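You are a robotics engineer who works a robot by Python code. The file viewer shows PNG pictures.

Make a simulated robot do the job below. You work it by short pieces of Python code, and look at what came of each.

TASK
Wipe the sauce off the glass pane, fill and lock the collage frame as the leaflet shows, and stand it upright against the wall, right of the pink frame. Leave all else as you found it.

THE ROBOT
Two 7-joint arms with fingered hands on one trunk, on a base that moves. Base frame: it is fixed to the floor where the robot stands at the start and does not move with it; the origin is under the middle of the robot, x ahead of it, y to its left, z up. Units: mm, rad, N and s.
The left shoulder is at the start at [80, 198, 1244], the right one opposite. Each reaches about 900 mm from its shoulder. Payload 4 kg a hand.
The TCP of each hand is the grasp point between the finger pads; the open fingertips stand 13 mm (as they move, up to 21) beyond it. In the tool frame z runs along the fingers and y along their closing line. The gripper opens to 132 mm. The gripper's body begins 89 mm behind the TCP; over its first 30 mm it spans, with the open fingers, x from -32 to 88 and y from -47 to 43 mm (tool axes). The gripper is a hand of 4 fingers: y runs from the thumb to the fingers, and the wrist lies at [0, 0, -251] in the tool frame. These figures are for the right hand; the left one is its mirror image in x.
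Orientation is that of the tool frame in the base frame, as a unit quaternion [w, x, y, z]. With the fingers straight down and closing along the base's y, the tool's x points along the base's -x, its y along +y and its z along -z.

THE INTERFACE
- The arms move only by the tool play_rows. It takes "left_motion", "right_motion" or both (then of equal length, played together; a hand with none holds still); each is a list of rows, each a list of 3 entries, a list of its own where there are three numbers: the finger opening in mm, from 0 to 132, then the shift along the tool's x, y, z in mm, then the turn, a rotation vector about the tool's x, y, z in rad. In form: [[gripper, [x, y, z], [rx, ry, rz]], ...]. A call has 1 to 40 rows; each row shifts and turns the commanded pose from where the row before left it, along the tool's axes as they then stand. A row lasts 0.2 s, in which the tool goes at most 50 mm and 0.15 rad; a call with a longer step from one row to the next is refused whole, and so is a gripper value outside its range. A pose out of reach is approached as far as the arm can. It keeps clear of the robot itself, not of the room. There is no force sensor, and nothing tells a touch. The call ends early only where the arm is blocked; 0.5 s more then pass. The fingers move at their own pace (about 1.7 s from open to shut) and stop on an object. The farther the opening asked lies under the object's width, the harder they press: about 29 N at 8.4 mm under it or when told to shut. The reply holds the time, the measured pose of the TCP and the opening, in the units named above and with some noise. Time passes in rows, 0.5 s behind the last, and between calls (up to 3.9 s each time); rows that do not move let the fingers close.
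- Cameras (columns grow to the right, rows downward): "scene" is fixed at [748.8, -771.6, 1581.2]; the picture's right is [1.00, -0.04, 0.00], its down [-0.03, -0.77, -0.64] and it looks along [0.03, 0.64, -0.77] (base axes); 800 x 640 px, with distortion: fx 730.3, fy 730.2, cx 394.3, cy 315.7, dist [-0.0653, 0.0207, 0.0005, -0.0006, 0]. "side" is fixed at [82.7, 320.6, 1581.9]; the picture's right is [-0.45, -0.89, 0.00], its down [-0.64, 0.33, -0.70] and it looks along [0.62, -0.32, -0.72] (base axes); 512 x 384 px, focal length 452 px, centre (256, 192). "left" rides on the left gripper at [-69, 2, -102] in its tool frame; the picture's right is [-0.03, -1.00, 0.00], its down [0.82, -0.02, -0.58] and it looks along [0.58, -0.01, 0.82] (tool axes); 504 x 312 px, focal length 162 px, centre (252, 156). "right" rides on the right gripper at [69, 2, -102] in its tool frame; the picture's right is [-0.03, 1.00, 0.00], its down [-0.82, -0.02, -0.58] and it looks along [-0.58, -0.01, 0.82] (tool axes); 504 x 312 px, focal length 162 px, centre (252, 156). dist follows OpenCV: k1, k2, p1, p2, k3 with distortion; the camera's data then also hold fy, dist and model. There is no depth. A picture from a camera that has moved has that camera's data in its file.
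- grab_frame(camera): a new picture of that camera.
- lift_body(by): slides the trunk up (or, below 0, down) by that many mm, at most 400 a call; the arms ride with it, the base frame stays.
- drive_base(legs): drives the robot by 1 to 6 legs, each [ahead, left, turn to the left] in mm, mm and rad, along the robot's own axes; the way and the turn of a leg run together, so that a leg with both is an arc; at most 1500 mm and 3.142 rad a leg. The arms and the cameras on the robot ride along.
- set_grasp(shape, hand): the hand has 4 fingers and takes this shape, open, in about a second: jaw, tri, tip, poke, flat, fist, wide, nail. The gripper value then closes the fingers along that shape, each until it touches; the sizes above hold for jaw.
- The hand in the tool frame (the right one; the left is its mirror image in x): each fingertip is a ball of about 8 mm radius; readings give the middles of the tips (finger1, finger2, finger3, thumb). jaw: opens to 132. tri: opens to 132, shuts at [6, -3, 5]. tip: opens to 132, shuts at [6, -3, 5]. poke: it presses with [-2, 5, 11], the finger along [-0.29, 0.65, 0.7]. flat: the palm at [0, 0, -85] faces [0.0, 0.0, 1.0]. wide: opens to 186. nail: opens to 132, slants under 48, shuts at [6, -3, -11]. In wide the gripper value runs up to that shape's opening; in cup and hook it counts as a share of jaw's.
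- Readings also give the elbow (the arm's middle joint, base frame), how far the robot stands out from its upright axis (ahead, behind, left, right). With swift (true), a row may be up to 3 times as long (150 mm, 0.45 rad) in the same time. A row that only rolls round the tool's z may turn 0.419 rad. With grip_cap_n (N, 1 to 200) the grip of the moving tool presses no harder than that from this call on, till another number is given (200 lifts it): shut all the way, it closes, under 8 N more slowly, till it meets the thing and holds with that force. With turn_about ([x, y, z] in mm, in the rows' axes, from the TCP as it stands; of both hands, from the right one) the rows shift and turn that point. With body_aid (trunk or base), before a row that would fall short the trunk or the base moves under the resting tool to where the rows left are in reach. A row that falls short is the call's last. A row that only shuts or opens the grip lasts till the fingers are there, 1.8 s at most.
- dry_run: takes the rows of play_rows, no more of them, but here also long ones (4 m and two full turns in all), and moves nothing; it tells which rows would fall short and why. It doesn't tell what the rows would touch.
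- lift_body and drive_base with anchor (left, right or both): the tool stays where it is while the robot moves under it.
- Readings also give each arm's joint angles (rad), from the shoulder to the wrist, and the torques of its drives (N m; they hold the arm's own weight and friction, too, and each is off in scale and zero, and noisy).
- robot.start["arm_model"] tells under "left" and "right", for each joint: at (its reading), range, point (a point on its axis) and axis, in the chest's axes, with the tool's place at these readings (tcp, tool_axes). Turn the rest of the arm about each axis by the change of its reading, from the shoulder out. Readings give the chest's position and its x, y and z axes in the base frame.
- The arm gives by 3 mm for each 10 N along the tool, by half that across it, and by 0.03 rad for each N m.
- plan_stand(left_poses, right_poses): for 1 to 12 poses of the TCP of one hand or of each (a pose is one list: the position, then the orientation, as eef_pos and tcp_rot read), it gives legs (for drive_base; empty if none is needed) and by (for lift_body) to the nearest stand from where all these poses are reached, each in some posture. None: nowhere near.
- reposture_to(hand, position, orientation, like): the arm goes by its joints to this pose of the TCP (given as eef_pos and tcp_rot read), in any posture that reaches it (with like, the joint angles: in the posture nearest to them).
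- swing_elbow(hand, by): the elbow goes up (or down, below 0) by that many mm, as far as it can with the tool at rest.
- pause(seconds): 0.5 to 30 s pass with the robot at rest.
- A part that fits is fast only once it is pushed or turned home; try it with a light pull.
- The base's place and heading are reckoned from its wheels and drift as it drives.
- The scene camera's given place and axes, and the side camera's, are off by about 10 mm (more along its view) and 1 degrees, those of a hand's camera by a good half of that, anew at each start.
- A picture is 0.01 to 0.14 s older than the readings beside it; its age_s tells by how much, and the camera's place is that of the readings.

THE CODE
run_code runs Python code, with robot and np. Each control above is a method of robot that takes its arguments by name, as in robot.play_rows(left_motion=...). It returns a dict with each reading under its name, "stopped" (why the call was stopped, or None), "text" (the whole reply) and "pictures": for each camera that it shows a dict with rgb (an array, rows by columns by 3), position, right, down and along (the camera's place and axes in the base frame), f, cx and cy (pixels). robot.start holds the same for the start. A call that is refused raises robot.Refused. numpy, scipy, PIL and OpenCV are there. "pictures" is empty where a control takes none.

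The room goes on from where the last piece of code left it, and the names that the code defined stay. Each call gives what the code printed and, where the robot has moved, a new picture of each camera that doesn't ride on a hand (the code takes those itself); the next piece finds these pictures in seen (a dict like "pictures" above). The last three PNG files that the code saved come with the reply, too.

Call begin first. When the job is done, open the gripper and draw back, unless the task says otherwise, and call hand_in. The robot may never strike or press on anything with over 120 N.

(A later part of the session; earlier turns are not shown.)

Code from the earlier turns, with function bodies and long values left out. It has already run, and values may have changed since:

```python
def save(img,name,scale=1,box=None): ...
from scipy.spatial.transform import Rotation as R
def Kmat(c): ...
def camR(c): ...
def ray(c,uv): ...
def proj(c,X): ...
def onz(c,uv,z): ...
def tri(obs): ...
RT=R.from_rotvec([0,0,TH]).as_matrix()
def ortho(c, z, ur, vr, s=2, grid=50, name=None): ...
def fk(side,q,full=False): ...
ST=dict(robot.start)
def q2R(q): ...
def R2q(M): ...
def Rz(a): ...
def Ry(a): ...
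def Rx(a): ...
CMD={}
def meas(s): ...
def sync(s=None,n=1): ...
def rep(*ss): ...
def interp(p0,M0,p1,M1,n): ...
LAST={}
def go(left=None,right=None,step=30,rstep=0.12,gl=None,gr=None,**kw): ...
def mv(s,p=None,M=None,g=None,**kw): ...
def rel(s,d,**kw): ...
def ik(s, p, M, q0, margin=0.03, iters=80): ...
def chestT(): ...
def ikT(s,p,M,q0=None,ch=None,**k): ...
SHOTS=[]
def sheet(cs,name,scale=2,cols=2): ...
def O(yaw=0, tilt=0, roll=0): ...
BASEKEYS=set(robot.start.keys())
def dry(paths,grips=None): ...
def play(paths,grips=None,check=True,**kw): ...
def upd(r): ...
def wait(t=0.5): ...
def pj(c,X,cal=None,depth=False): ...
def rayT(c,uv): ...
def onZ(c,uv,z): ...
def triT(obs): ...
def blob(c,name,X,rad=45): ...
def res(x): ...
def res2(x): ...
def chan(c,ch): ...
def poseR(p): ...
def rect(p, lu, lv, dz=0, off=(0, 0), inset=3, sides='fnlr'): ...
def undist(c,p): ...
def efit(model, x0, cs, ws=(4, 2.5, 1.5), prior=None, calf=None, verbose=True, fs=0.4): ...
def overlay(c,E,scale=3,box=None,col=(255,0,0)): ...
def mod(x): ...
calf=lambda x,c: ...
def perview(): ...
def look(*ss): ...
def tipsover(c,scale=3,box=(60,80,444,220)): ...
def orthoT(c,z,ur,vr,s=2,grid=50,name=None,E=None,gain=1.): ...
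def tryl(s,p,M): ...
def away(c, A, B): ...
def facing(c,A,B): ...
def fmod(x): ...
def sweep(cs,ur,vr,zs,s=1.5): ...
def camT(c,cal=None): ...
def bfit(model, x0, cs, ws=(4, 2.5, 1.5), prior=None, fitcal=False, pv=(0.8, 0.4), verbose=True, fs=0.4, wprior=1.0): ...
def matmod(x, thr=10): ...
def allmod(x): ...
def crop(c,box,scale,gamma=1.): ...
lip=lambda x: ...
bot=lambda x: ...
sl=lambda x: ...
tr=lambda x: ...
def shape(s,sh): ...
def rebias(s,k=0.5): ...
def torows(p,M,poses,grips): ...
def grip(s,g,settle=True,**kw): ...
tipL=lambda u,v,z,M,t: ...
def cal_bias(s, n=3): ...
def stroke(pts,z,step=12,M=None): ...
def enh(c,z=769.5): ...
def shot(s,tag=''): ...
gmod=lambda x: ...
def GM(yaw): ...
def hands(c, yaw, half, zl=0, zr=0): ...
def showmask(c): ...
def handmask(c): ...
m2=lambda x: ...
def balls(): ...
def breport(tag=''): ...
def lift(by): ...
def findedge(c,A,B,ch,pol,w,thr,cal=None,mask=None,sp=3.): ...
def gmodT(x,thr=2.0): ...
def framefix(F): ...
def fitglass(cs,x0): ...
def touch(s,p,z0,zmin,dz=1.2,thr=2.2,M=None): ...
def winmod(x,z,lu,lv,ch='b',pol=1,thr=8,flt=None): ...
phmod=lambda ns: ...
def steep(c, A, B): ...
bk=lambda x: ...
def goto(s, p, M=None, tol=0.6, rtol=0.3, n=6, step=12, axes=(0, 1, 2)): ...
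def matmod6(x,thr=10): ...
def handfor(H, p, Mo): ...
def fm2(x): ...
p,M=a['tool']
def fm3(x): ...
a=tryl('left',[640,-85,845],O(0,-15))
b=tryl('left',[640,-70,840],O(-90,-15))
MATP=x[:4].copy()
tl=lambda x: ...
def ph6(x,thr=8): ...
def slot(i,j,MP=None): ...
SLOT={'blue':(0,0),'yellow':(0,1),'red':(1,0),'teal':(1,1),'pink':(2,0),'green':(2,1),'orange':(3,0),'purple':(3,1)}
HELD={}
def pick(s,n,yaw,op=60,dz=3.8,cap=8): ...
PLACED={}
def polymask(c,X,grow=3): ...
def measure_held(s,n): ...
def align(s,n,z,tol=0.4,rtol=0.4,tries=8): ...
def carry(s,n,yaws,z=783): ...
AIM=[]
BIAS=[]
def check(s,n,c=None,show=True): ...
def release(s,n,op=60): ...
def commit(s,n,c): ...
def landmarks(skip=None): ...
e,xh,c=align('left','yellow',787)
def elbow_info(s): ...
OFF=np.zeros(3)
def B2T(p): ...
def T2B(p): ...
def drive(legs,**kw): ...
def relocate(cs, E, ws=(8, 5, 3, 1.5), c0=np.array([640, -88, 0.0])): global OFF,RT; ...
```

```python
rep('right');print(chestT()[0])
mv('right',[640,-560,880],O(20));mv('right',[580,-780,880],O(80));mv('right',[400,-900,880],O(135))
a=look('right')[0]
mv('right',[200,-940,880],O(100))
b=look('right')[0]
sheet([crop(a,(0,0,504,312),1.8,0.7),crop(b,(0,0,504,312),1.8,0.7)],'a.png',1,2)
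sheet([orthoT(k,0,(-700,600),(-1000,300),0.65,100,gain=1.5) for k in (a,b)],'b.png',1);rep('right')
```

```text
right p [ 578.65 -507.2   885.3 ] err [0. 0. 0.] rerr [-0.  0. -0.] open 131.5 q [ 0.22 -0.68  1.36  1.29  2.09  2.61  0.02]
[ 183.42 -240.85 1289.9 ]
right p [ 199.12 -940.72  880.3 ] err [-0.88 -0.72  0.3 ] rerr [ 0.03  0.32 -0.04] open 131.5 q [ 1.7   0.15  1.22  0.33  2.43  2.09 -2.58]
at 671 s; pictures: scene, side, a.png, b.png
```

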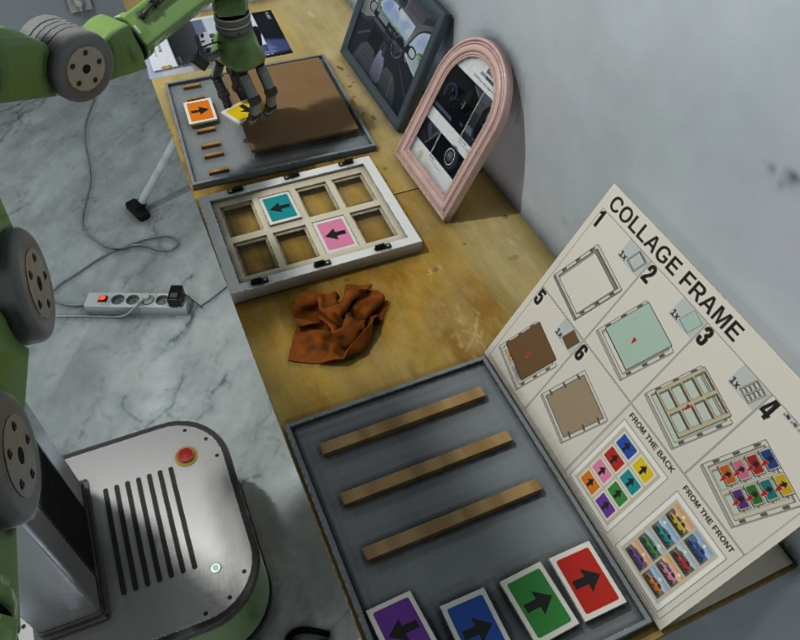

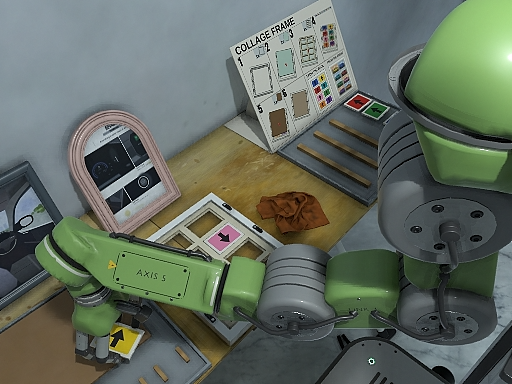

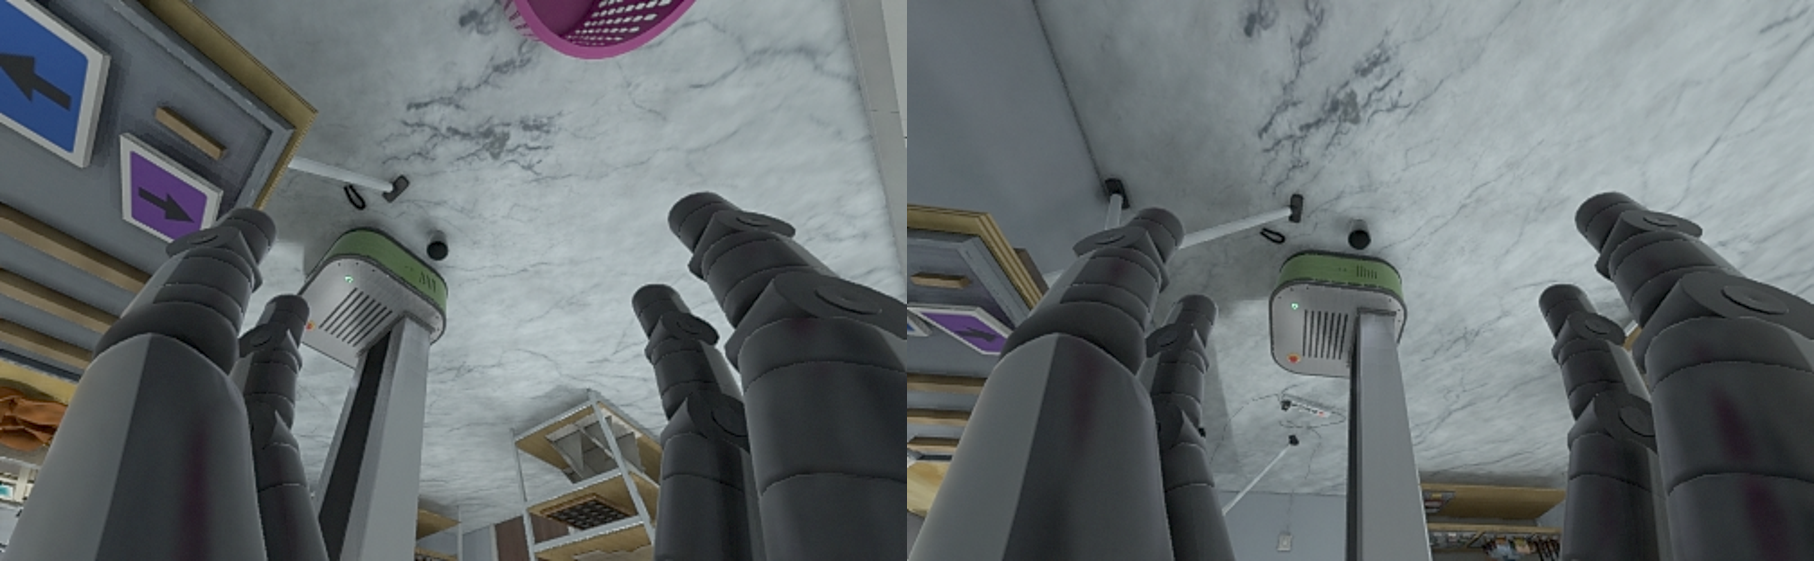

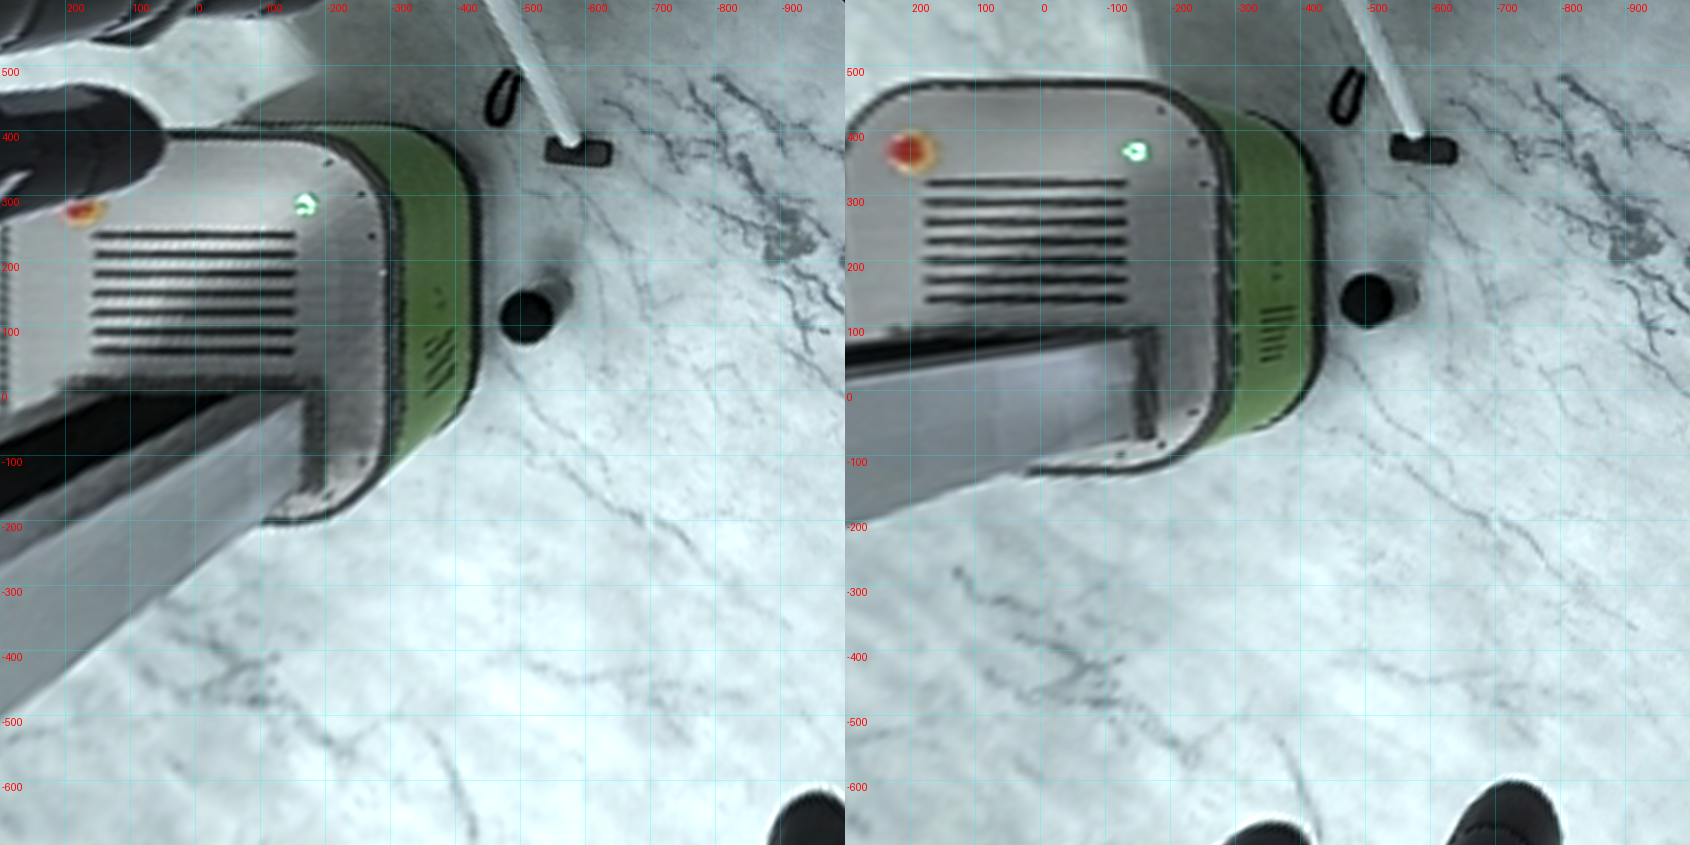

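```python
mv('right',[420,-900,870],O(60));mv('right',[620,-720,870],O(0))
mv('left',[620,180,815])
for k in range(2):
    lift(62);go(left=[620,180,815],right=[620,-720,860]);print(ST['chest position'][2])
mv('left',[600,60,815],O(-200));rep('left');mv('left',[570,-41,812],O(-270+MATP[3]));rebias('left');rep('left')
c=look('left')[0];p,Mh=c['tool'];H=HELD['left'];cor=np.array([p+Mh@(H[0]+H[1]@[a*27,b*39,z]) for a in (-1,1) for b in (-1,1) for z in (0,-4)]);c['mask']|=polymask(c,cor,4)
relocate([c],landmarks(),ws=(5,3,1.5))
t=slot(*SLOT['yellow']);pt=t-CMD['left'][1]@H[0]
mv('left',np.r_[pt[:2],797],step=10);rebias('left',0.4);mv('left',np.r_[pt[:2],787.5],step=4);AIM.clear();BIAS.clear();rep('left')
CORR=np.array([0.,0.,0.])
def align(s,n,z,tol=0.35,rtol=0.35,tries=10,comp=0.4):
    for k in range(tries):
        e,xh,c=measure_held(s,n)
        Mh=c['tool'][1];e[:2]+=comp*Mh[:2,0]*(1 if s=='left' else -1)   # photos landed a little away from the camera
        if np.abs(e[:2]).max()<tol and abs(e[2])<rtol and abs(xh[4])<1.5: break
        if k==tries-1: break
        pm,Mm=meas(s);p0,M0=CMD[s]
        AIM.append(p0[:2]-e[:2]);Mn=Rz(-0.6*e[2])@M0;pn=np.r_[np.mean(AIM[-5:],0),z]
        play({s:[(pn+[0,0,1.5],Mn),(pn,Mn)]},check=False)
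    print('final',e);return e,xh,c
e,xh,c=align('left','yellow',787)
sheet([overlay(c,ph6(xh)+landmarks(),3,(60,0,444,260))],'b.png',1,1)
```

```text
1354.9
1418.5
left p [599.7   57.67 814.3 ] err [-0.3  -2.33 -0.7 ] rerr [ 0.22 -0.08 -0.09] open 49.2 q [ 0.3  -0.4   0.95  0.91  0.53 -1.74 -1.68]
left p [568.57 -42.01 809.8 ] err [-0.72 -0.5  -1.1 ] rerr [ 0.05 -0.17 -0.05] open 49.2 q [ 0.01 -0.55  0.91  1.11  0.54 -1.75 -2.62]
drift [-0.22  0.23  0.06] n 879 med 0.34
left p [546.6  -39.17 787.1 ] err [ 1.68 -1.41 -0.4 ] rerr [-0.07 -0.09  0.12] open 49.2 q [ 0.03 -0.59  0.86  1.13  0.51 -1.67 -2.67]
 offset [ 1.11  0.64 -0.  ] height 15.6 tilt [-0.21 -0.5 ] | n 683 0.22 dv [ 0.67 -0.74 -0.76  0.06  0.31  0.11] hand err [ 1.61 -1.59 -0.2 ]
 offset [-0.11 -0.35 -0.01] height 14.8 tilt [ 0.34 -0.27] | n 661 0.22 dv [ 0.53 -0.42  0.29 -0.13  0.27  0.19] hand err [ 0.23 -1.18 -0.5 ]
 offset [ 0.03  0.77 -0.01] height 15.7 tilt [ 0.03 -0.42] | n 648 0.22 dv [ 0.2  -0.37  0.54  0.08  0.36  0.13] hand err [0.99 0.39 0.6 ]
 offset [-0.05  0.38 -0.03] height 15.4 tilt [ 0.71 -0.43] | n 652 0.21 dv [ 0.12 -0.36  0.54  0.08  0.36  0.15] hand err [0.84 0.36 0.2 ]
final [-0.06 -0.02 -0.03]
at 693 s; pictures: scene, side, b.png
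```

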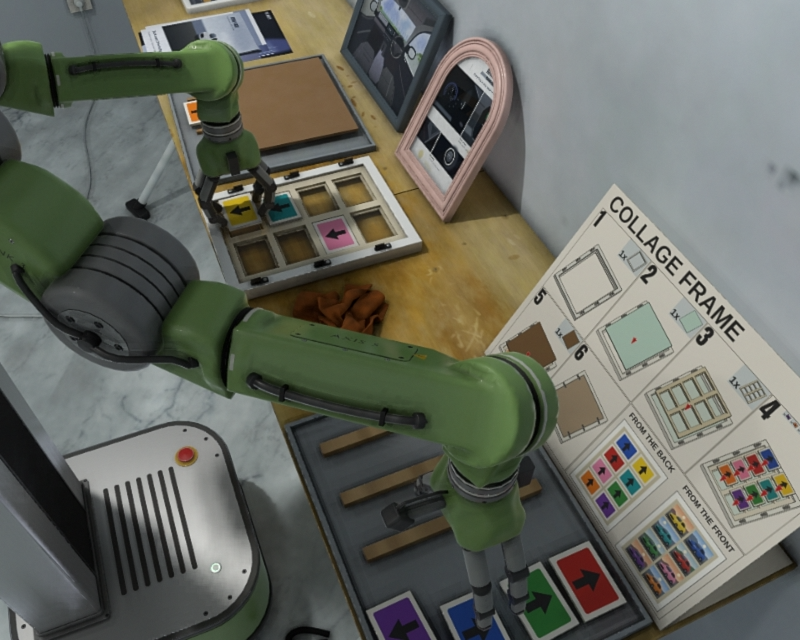

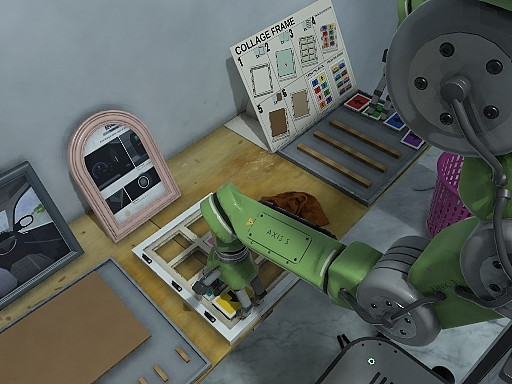

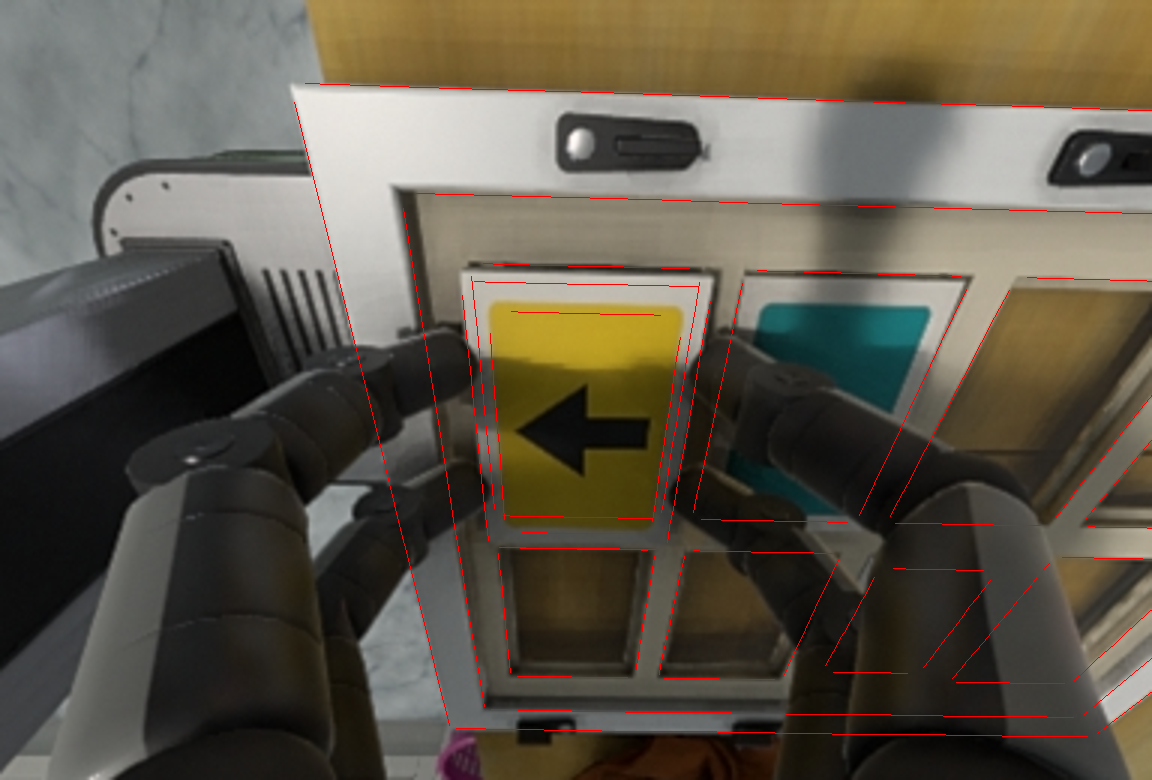

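```python
HC={}
def sethc(s,c,xh):
    C,Rc=camT(c);HC[s]=(Rc@(xh[:3]-C),Rc@poseR(xh))
def held_guess(s,c):
    C,Rc=camT(c);po=C+Rc.T@HC[s][0];Mo=Rc.T@HC[s][1]
    yaw=np.degrees(np.arctan2(Mo[1,0],Mo[0,0]))
    if abs(yaw)>90: Mo=Mo@Rz(180)
    e=R.from_matrix(Mo).as_euler('ZYX',degrees=True);return np.r_[po,e]
def measure_held(s,n):
    c=look(s)[0];g=held_guess(s,c)
    cor=np.array([g[:3]+poseR(g)@[a*27,b*39,z] for a in (-1,1) for b in (-1,1) for z in (0,-4)])
    m0=c['mask'];c['mask']=m0|polymask(c,cor,3)
    bfit(lambda x:landmarks(),[0.],[c],ws=(3.5,2,1.2),verbose=False,wprior=0.7);n1=len(LAST['so'].fun);md=np.median(np.abs(LAST['so'].fun))
    c['mask']=m0
    xh=bfit(ph6,held_guess(s,c),[c],ws=(3,2,1.5),pv=None,verbose=False);ne=len(LAST['obs']);sethc(s,c,xh)
    t=slot(*SLOT[n]);e=np.r_[xh[:2]-t[:2],xh[3]-MATP[3]]
    print(' offset',e,'height',round(xh[2]-MATP[2],1),'tilt',xh[4:],'edges',ne,'| n',n1,round(md,2),'hand err',meas(s)[0]-CMD[s][0])
    return e,xh,c
xh=bfit(ph6,xh+[0,1.8,0.3,0,0,0],[c],ws=(4,2,1.5),pv=None);print(xh,len(LAST['obs']));sethc('left',c,xh)
AIM.clear()
e,xh,c=align('left','yellow',787)
sheet([overlay(c,ph6(xh)+landmarks(),4,(130,40,374,240))],'b.png',1,1)
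```

```text
w 4 n 182 med 0.11
w 2 n 182 med 0.12
w 1.5 n 181 med 0.15
[544.41 -37.26 783.04  -0.71   1.51  -1.65] 7
 offset [-0.11  2.32 -0.18] height 15.8 tilt [ 0.74 -2.46] edges 7 | n 626 0.2 hand err [0.84 0.36 0.2 ]
 offset [ 0.84 -0.19  0.29] height 14.4 tilt [ 0.48 -1.37] edges 7 | n 652 0.21 hand err [ 0.93 -0.04 -1.3 ]
 offset [-0.16  1.81  0.13] height 14.3 tilt [-0.85 -0.54] edges 7 | n 645 0.22 hand err [ 0.19 -0.02 -0.3 ]
 offset [0.18 0.91 0.14] height 15.0 tilt [ 0.58 -1.37] edges 7 | n 666 0.2 hand err [ 0.52 -0.54 -0.8 ]
 offset [-0.26  0.35  0.06] height 14.8 tilt [ 0.35 -1.11] edges 7 | n 674 0.2 hand err [ 1.96 -0.08  1.5 ]
final [-0.26 -0.05  0.06]
at 699 s; pictures: scene, side, b.png
```

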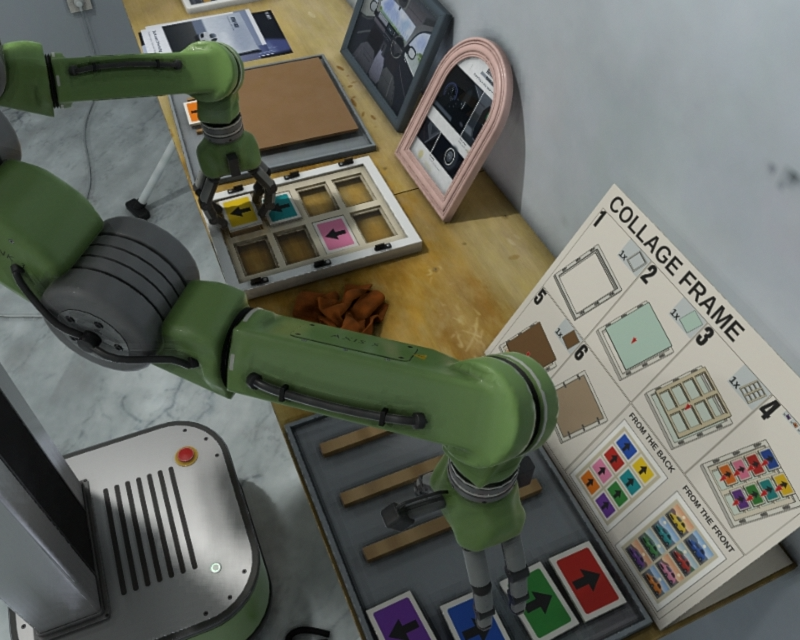

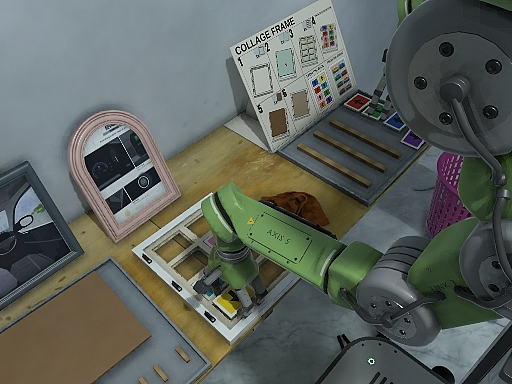

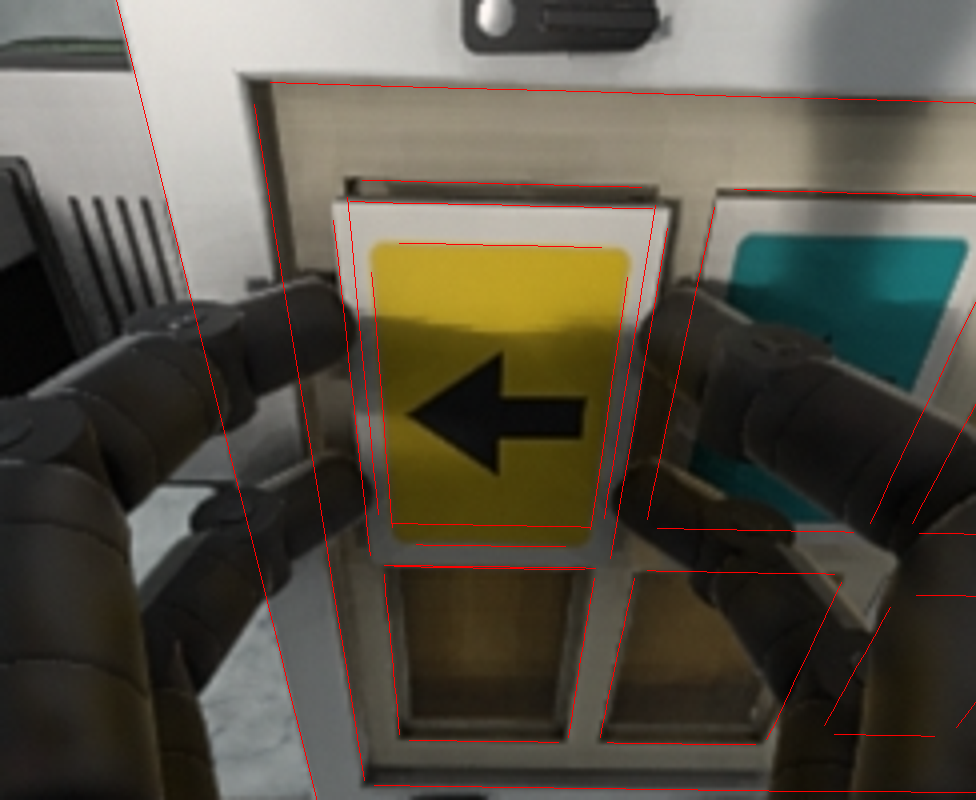

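```python
def measure_held(s,n):
    c=look(s)[0];g=held_guess(s,c)
    cor=np.array([g[:3]+poseR(g)@[a*27,b*39,z] for a in (-1,1) for b in (-1,1) for z in (0,-4)])
    m0=c['mask'];c['mask']=m0|polymask(c,cor,3)
    bfit(lambda x:landmarks(),[0.],[c],ws=(3.5,2,1.2),verbose=False,wprior=0.7);n1=len(LAST['so'].fun);md=np.median(np.abs(LAST['so'].fun))
    c['mask']=m0
    xh=bfit(ph6,held_guess(s,c),[c],ws=(3,2,1.5),pv=None,verbose=False,prior=lambda x:x[4:6]/0.4);ne=len(LAST['obs']);sethc(s,c,xh)
    t=slot(*SLOT[n]);e=np.r_[xh[:2]-t[:2],xh[3]-MATP[3]]
    print(' offset',e,'height',round(xh[2]-MATP[2],1),'tilt',xh[4:],'edges',ne,round(np.median(np.abs(LAST['so'].fun)),2),'| n',n1,round(md,2))
    return e,xh,c
e,xh,c=align('left','yellow',787,comp=0.3)
xh=release('left','yellow',op=58)
```

```text
offset [-0.29  0.46  0.06] height 15.0 tilt [-0.   -0.44] edges 7 0.12 | n 678 0.21
final [-0.29  0.16  0.06]
yellow lies at [ 0.04 -0.43] height -0.4 yaw -0.27 tilt [-0.26  0.03] sd [0.23 0.38 1.01 0.52 3.06 1.17] n 71
at 705 s; pictures: scene, side, a.png
```

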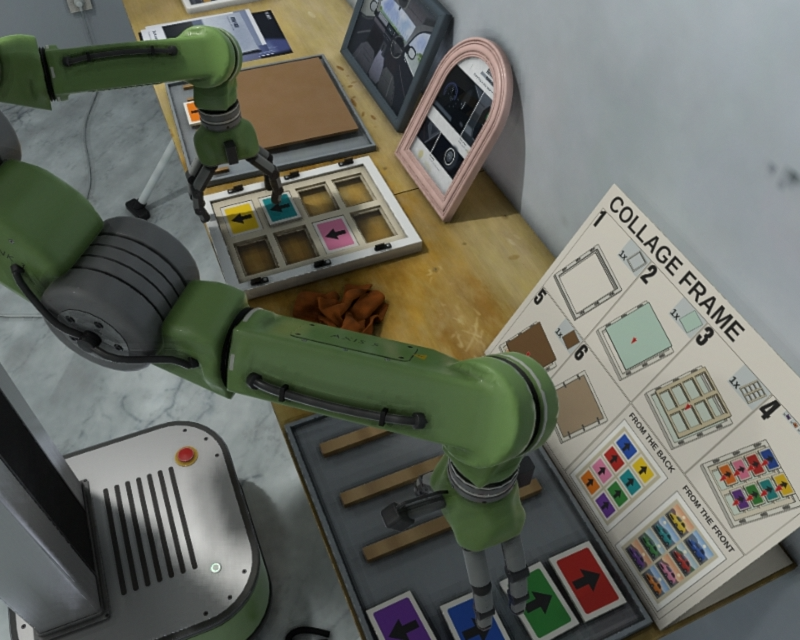

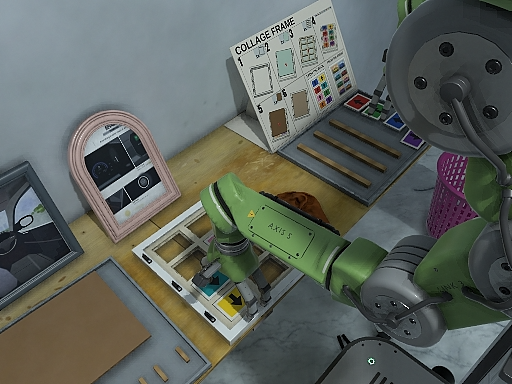

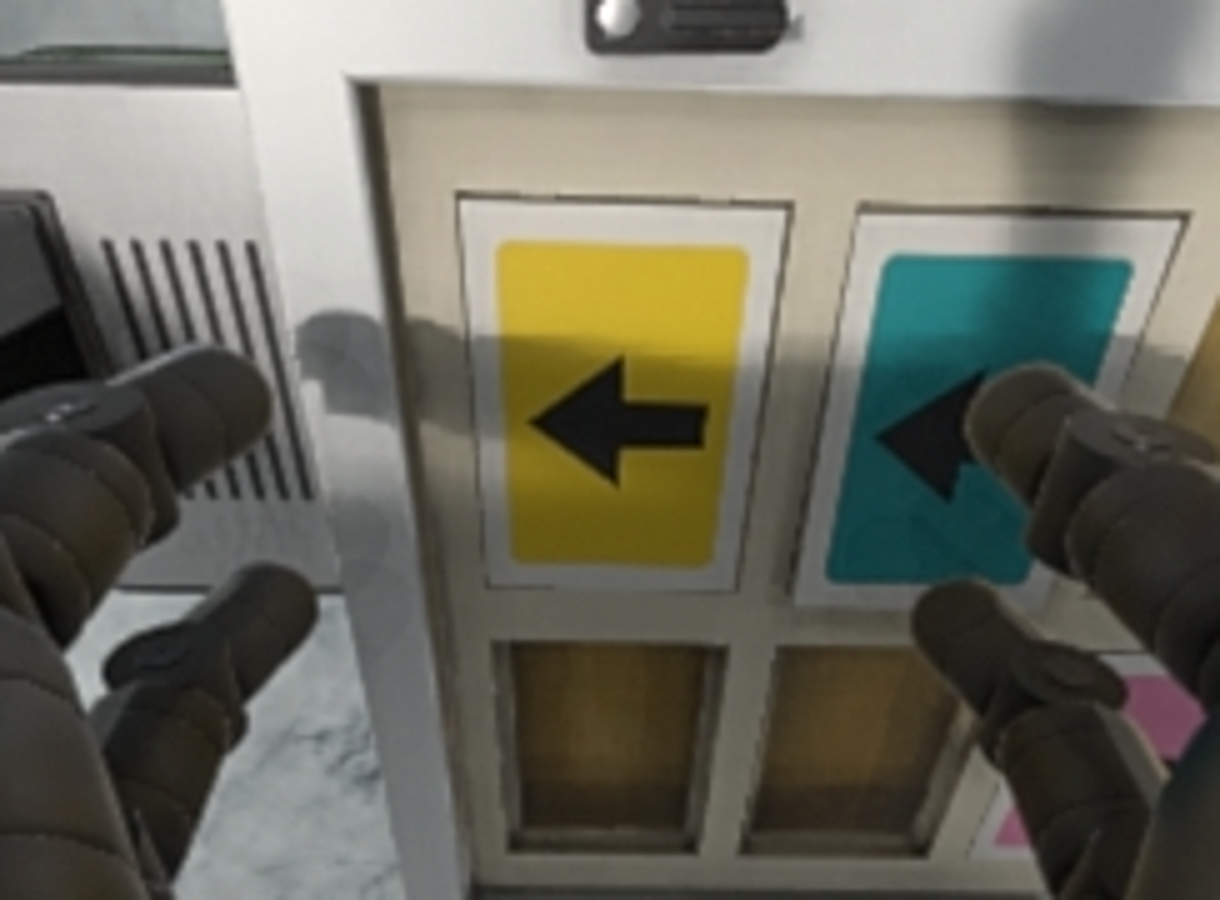

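```python
import inspect
commit('left','yellow',SHOTS[-1])
c=SHOTS[-1]
sheet([crop(c,(0,0,504,312),2.5,0.9)],'a.png',1,1)
rep('left','right')
```

```text
placed yellow [ 0.05 -0.35] -0.3
left p [545.   -40.61 808.3 ] err [ 1.44 -0.63 -0.7 ] rerr [-0.07 -0.09  0.33] open 98.7 q [ 0.02 -0.64  0.92  1.18  0.54 -1.74 -2.63]
right p [ 616.76 -721.4   861.5 ] err [-2.76 -1.19  1.5 ] rerr [ 0.09 -0.13 -0.05] open 131.5 q [0.68 0.05 0.65 0.87 2.52 1.93 0.27]
at 705 s; pictures: a.png
```

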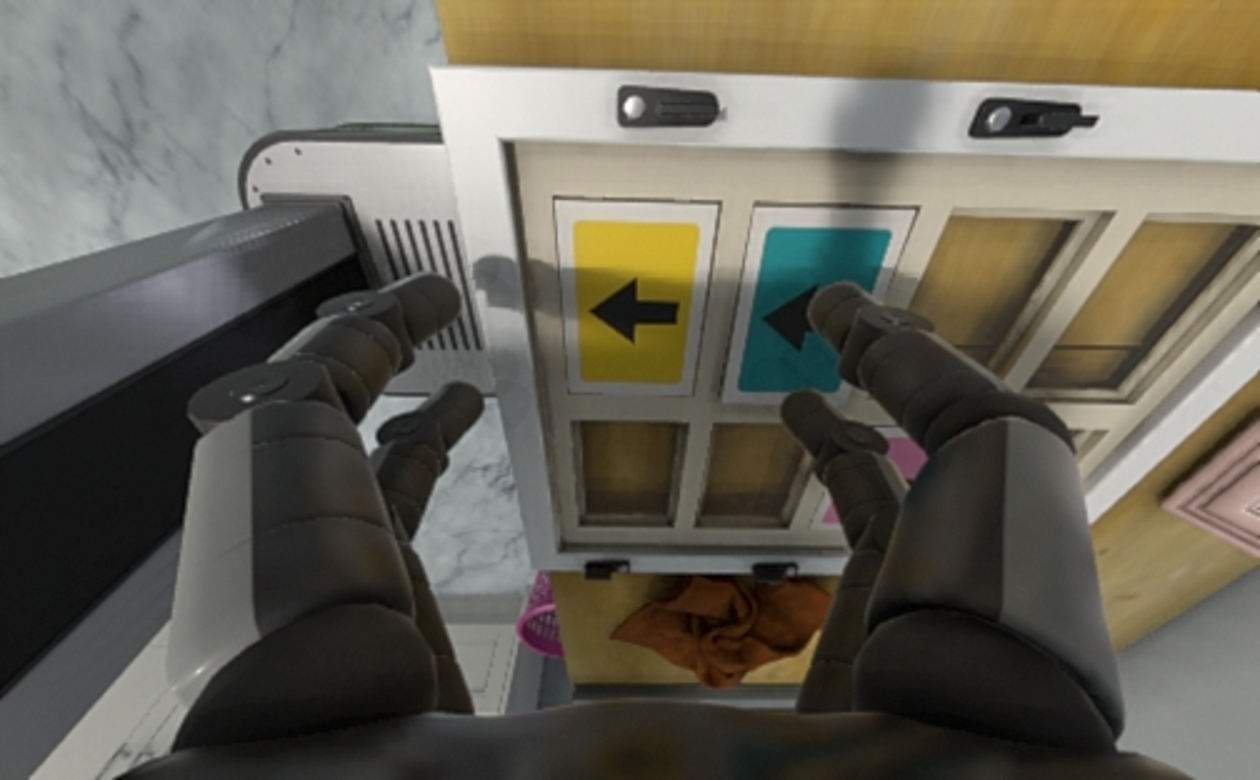

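```python
t=slot(1,1);print(t,slot(1,0))
mv('left',[t[0],t[1]-25,825],O(-270+MATP[3]),step=20)
shape('left','poke');wait(0.5)
print(ST['left_fingertips'])
e=goto('left',[t[0],t[1]-39-12,797],tol=0.8,rtol=0.5);print(e)
c=look('left')[0]
xh,c=check('left','teal',c)
sheet([crop(c,(100,20,404,240),4,0.9)],'a.png',1,1);rep('left')
```

```text
[610.4  -40.28 767.32] [ 609.48 -134.36  767.32]
[[-18.1, 11.2, -33.1], [18.1, 11.6, -33.1], [17.9, -10.8, -32.8], [0.4, -0.4, 4.8]]
(array([-0.5,  0.7, -0.5]), array([ 0.07, -0.09,  0.25]), 1)
teal lies at [-0.02 -0.56] height 2.3 yaw 0.07 tilt [-0.55 -3.76] sd [0.17 0.22 0.34 0.27 2.28 1.59] n 118
left p [610.06 -90.75 796.5 ] err [-0.34  0.54 -0.5 ] rerr [ 0.07 -0.09  0.25] open 0.0 q [-0.13 -0.35  0.84  0.94  0.52 -1.71 -2.5 ]
at 711 s; pictures: scene, side, a.png
```

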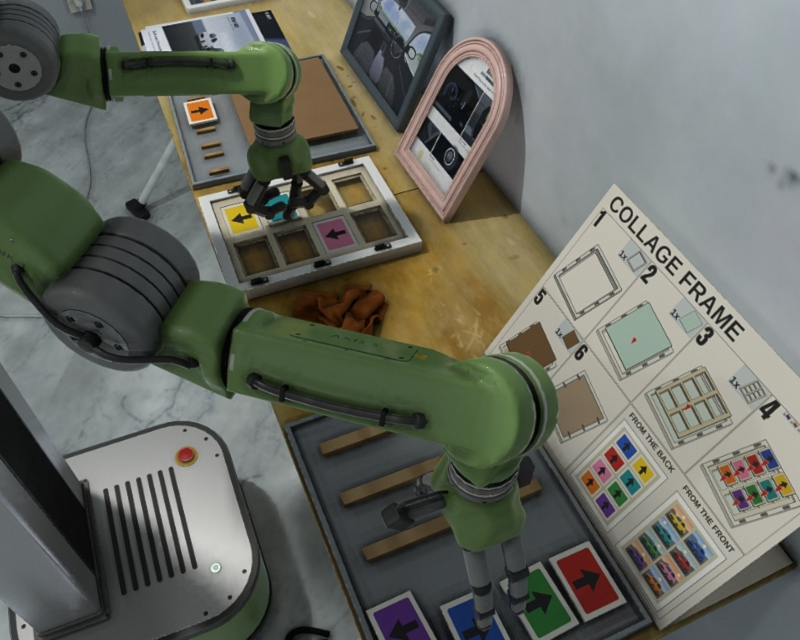

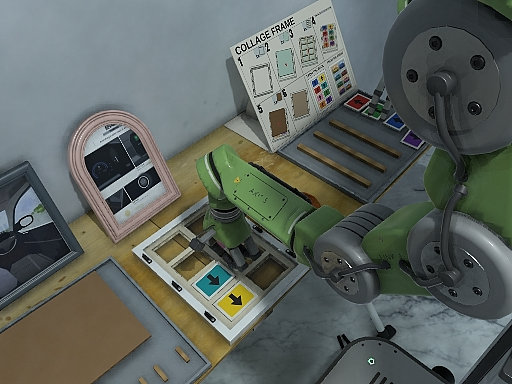

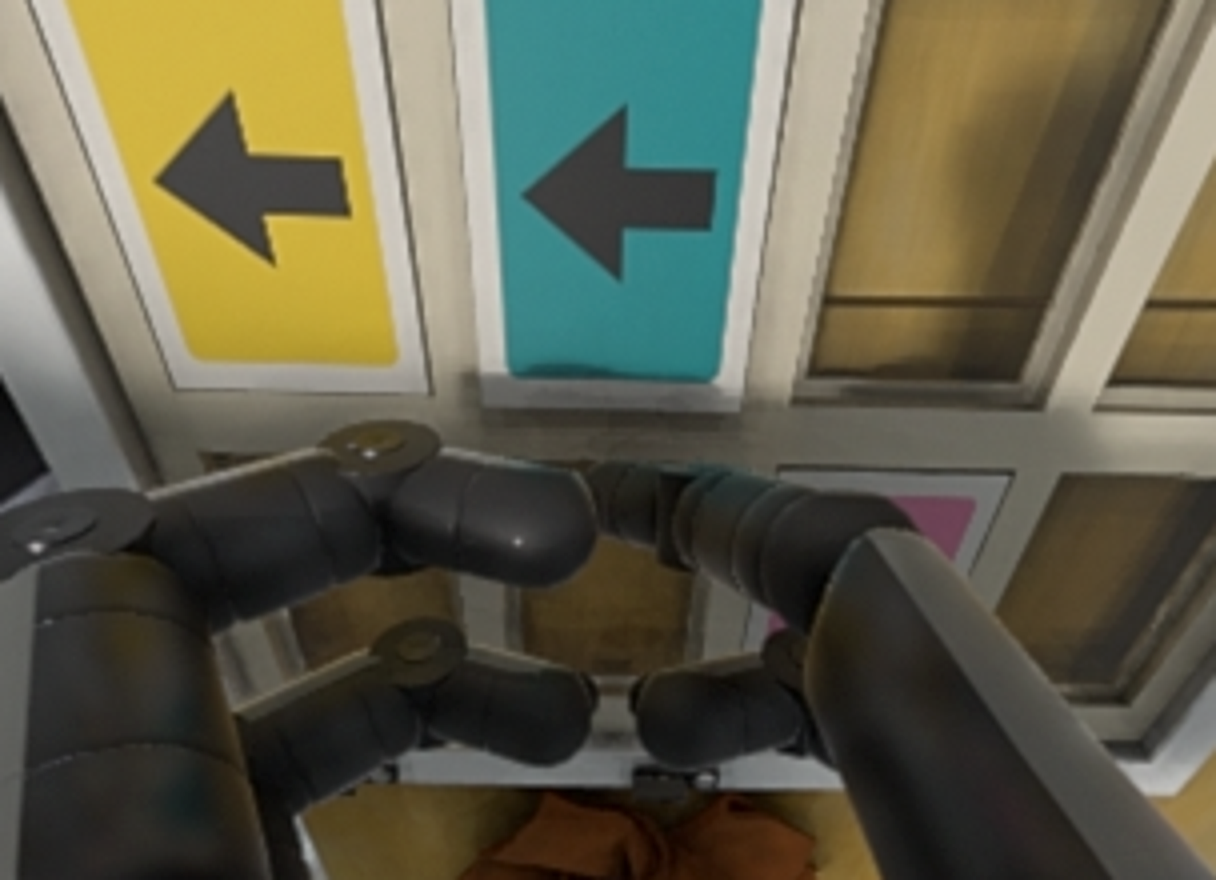

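```python
M=CMD['left'][1]
path=[(np.array([t[0],-91.3,z]),M) for z in (792,787,783.5,781.6)]+[(np.array([t[0],v,781.6]),M) for v in np.arange(-90,-83.4,0.8)]
play({'left':path});rep('left');c1=look('left')[0]
play({'left':[(CMD['left'][0]+[0,-2,2],M),(CMD['left'][0]+[0,-5,8],M),(CMD['left'][0]+[0,-5,18],M)]})
xh,c=check('left','teal')
sheet([crop(c1,(130,20,374,200),3.5,0.9),crop(c,(130,20,374,200),3.5,0.9)],'a.png',1,2)
```

```text
left p [610.78 -83.02 783.  ] err [0.38 0.58 1.4 ] rerr [-0.03 -0.16  0.09] open 0.0 q [-0.11 -0.32  0.79  0.92  0.5  -1.66 -2.54]
teal lies at [-0.03  0.05] height -0.3 yaw -0.73 tilt [ 0.06 -0.11] sd [0.18 0.17 0.43 0.27 2.6  1.42] n 118
at 716 s; pictures: scene, side, a.png
```

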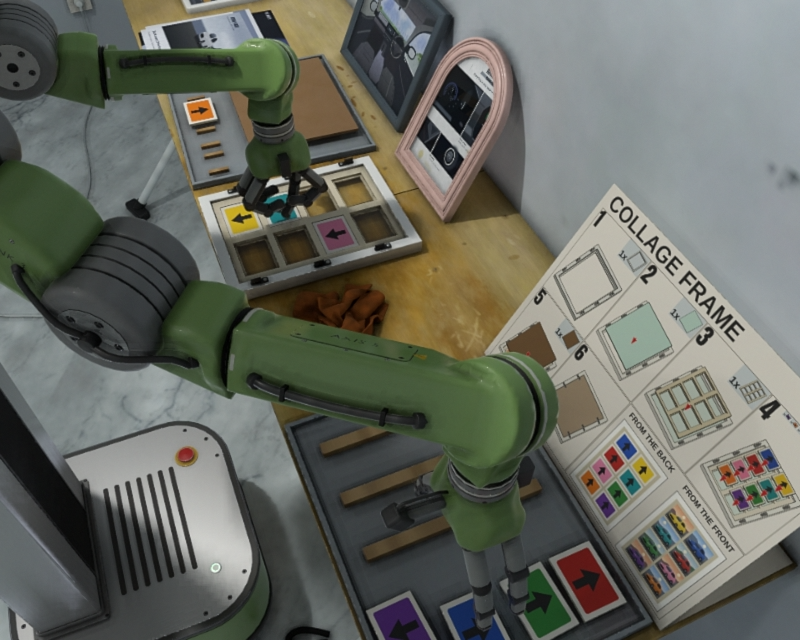

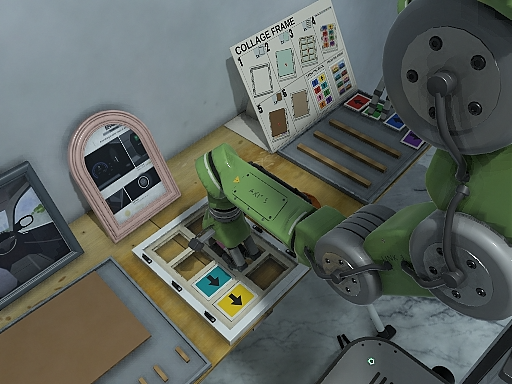

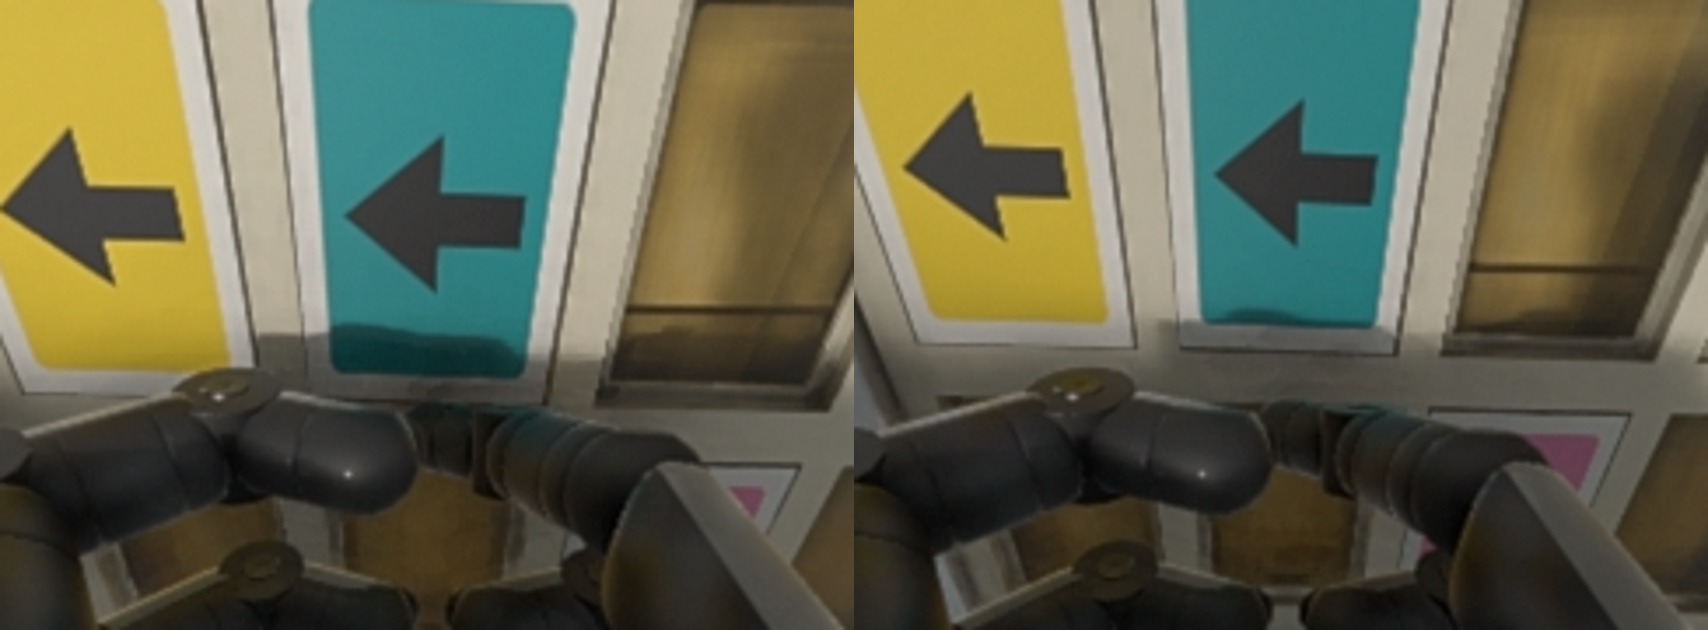

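```python
commit('left','teal',c)
mv('left',[600,-60,835],step=15)
shape('left','jaw')
mv('left',[580,110,835],O(-180),g=100,step=25)
mv('left',[548,290,835],O(-92),g=60,step=25)
pick('left','orange',-90,op=60,dz=4.8,cap=8)
```

```text
placed teal [-0.04  0.03] -0.73
seen [548.73 296.42  -2.69] was [547.88 295.66 769.65  -2.59] goto (array([-0.48,  0.86, -0.7 ]), array([-0.29, -0.19, -0.18]), 1)
left p [549.24 298.3  774.1 ] err [ 0.51  1.88 -0.35] rerr [-0.35 -0.09  0.09] open 60.3 q [ 0.88  0.14  0.66  0.43  0.43 -1.46 -0.51]
grip 49.9
left p [549.05 298.37 774.4 ] err [ 0.32  1.94 -0.05] rerr [-0.35 -0.09 -0.17] open 49.9 q [ 0.88  0.14  0.66  0.43  0.43 -1.46 -0.51]
in hand [ -5.81  -2.7  -16.24] [  1.56 -24.14  -2.61] open 45.1
{167: (33, 0.12)}
at 734 s; pictures: scene, side, a.png
```

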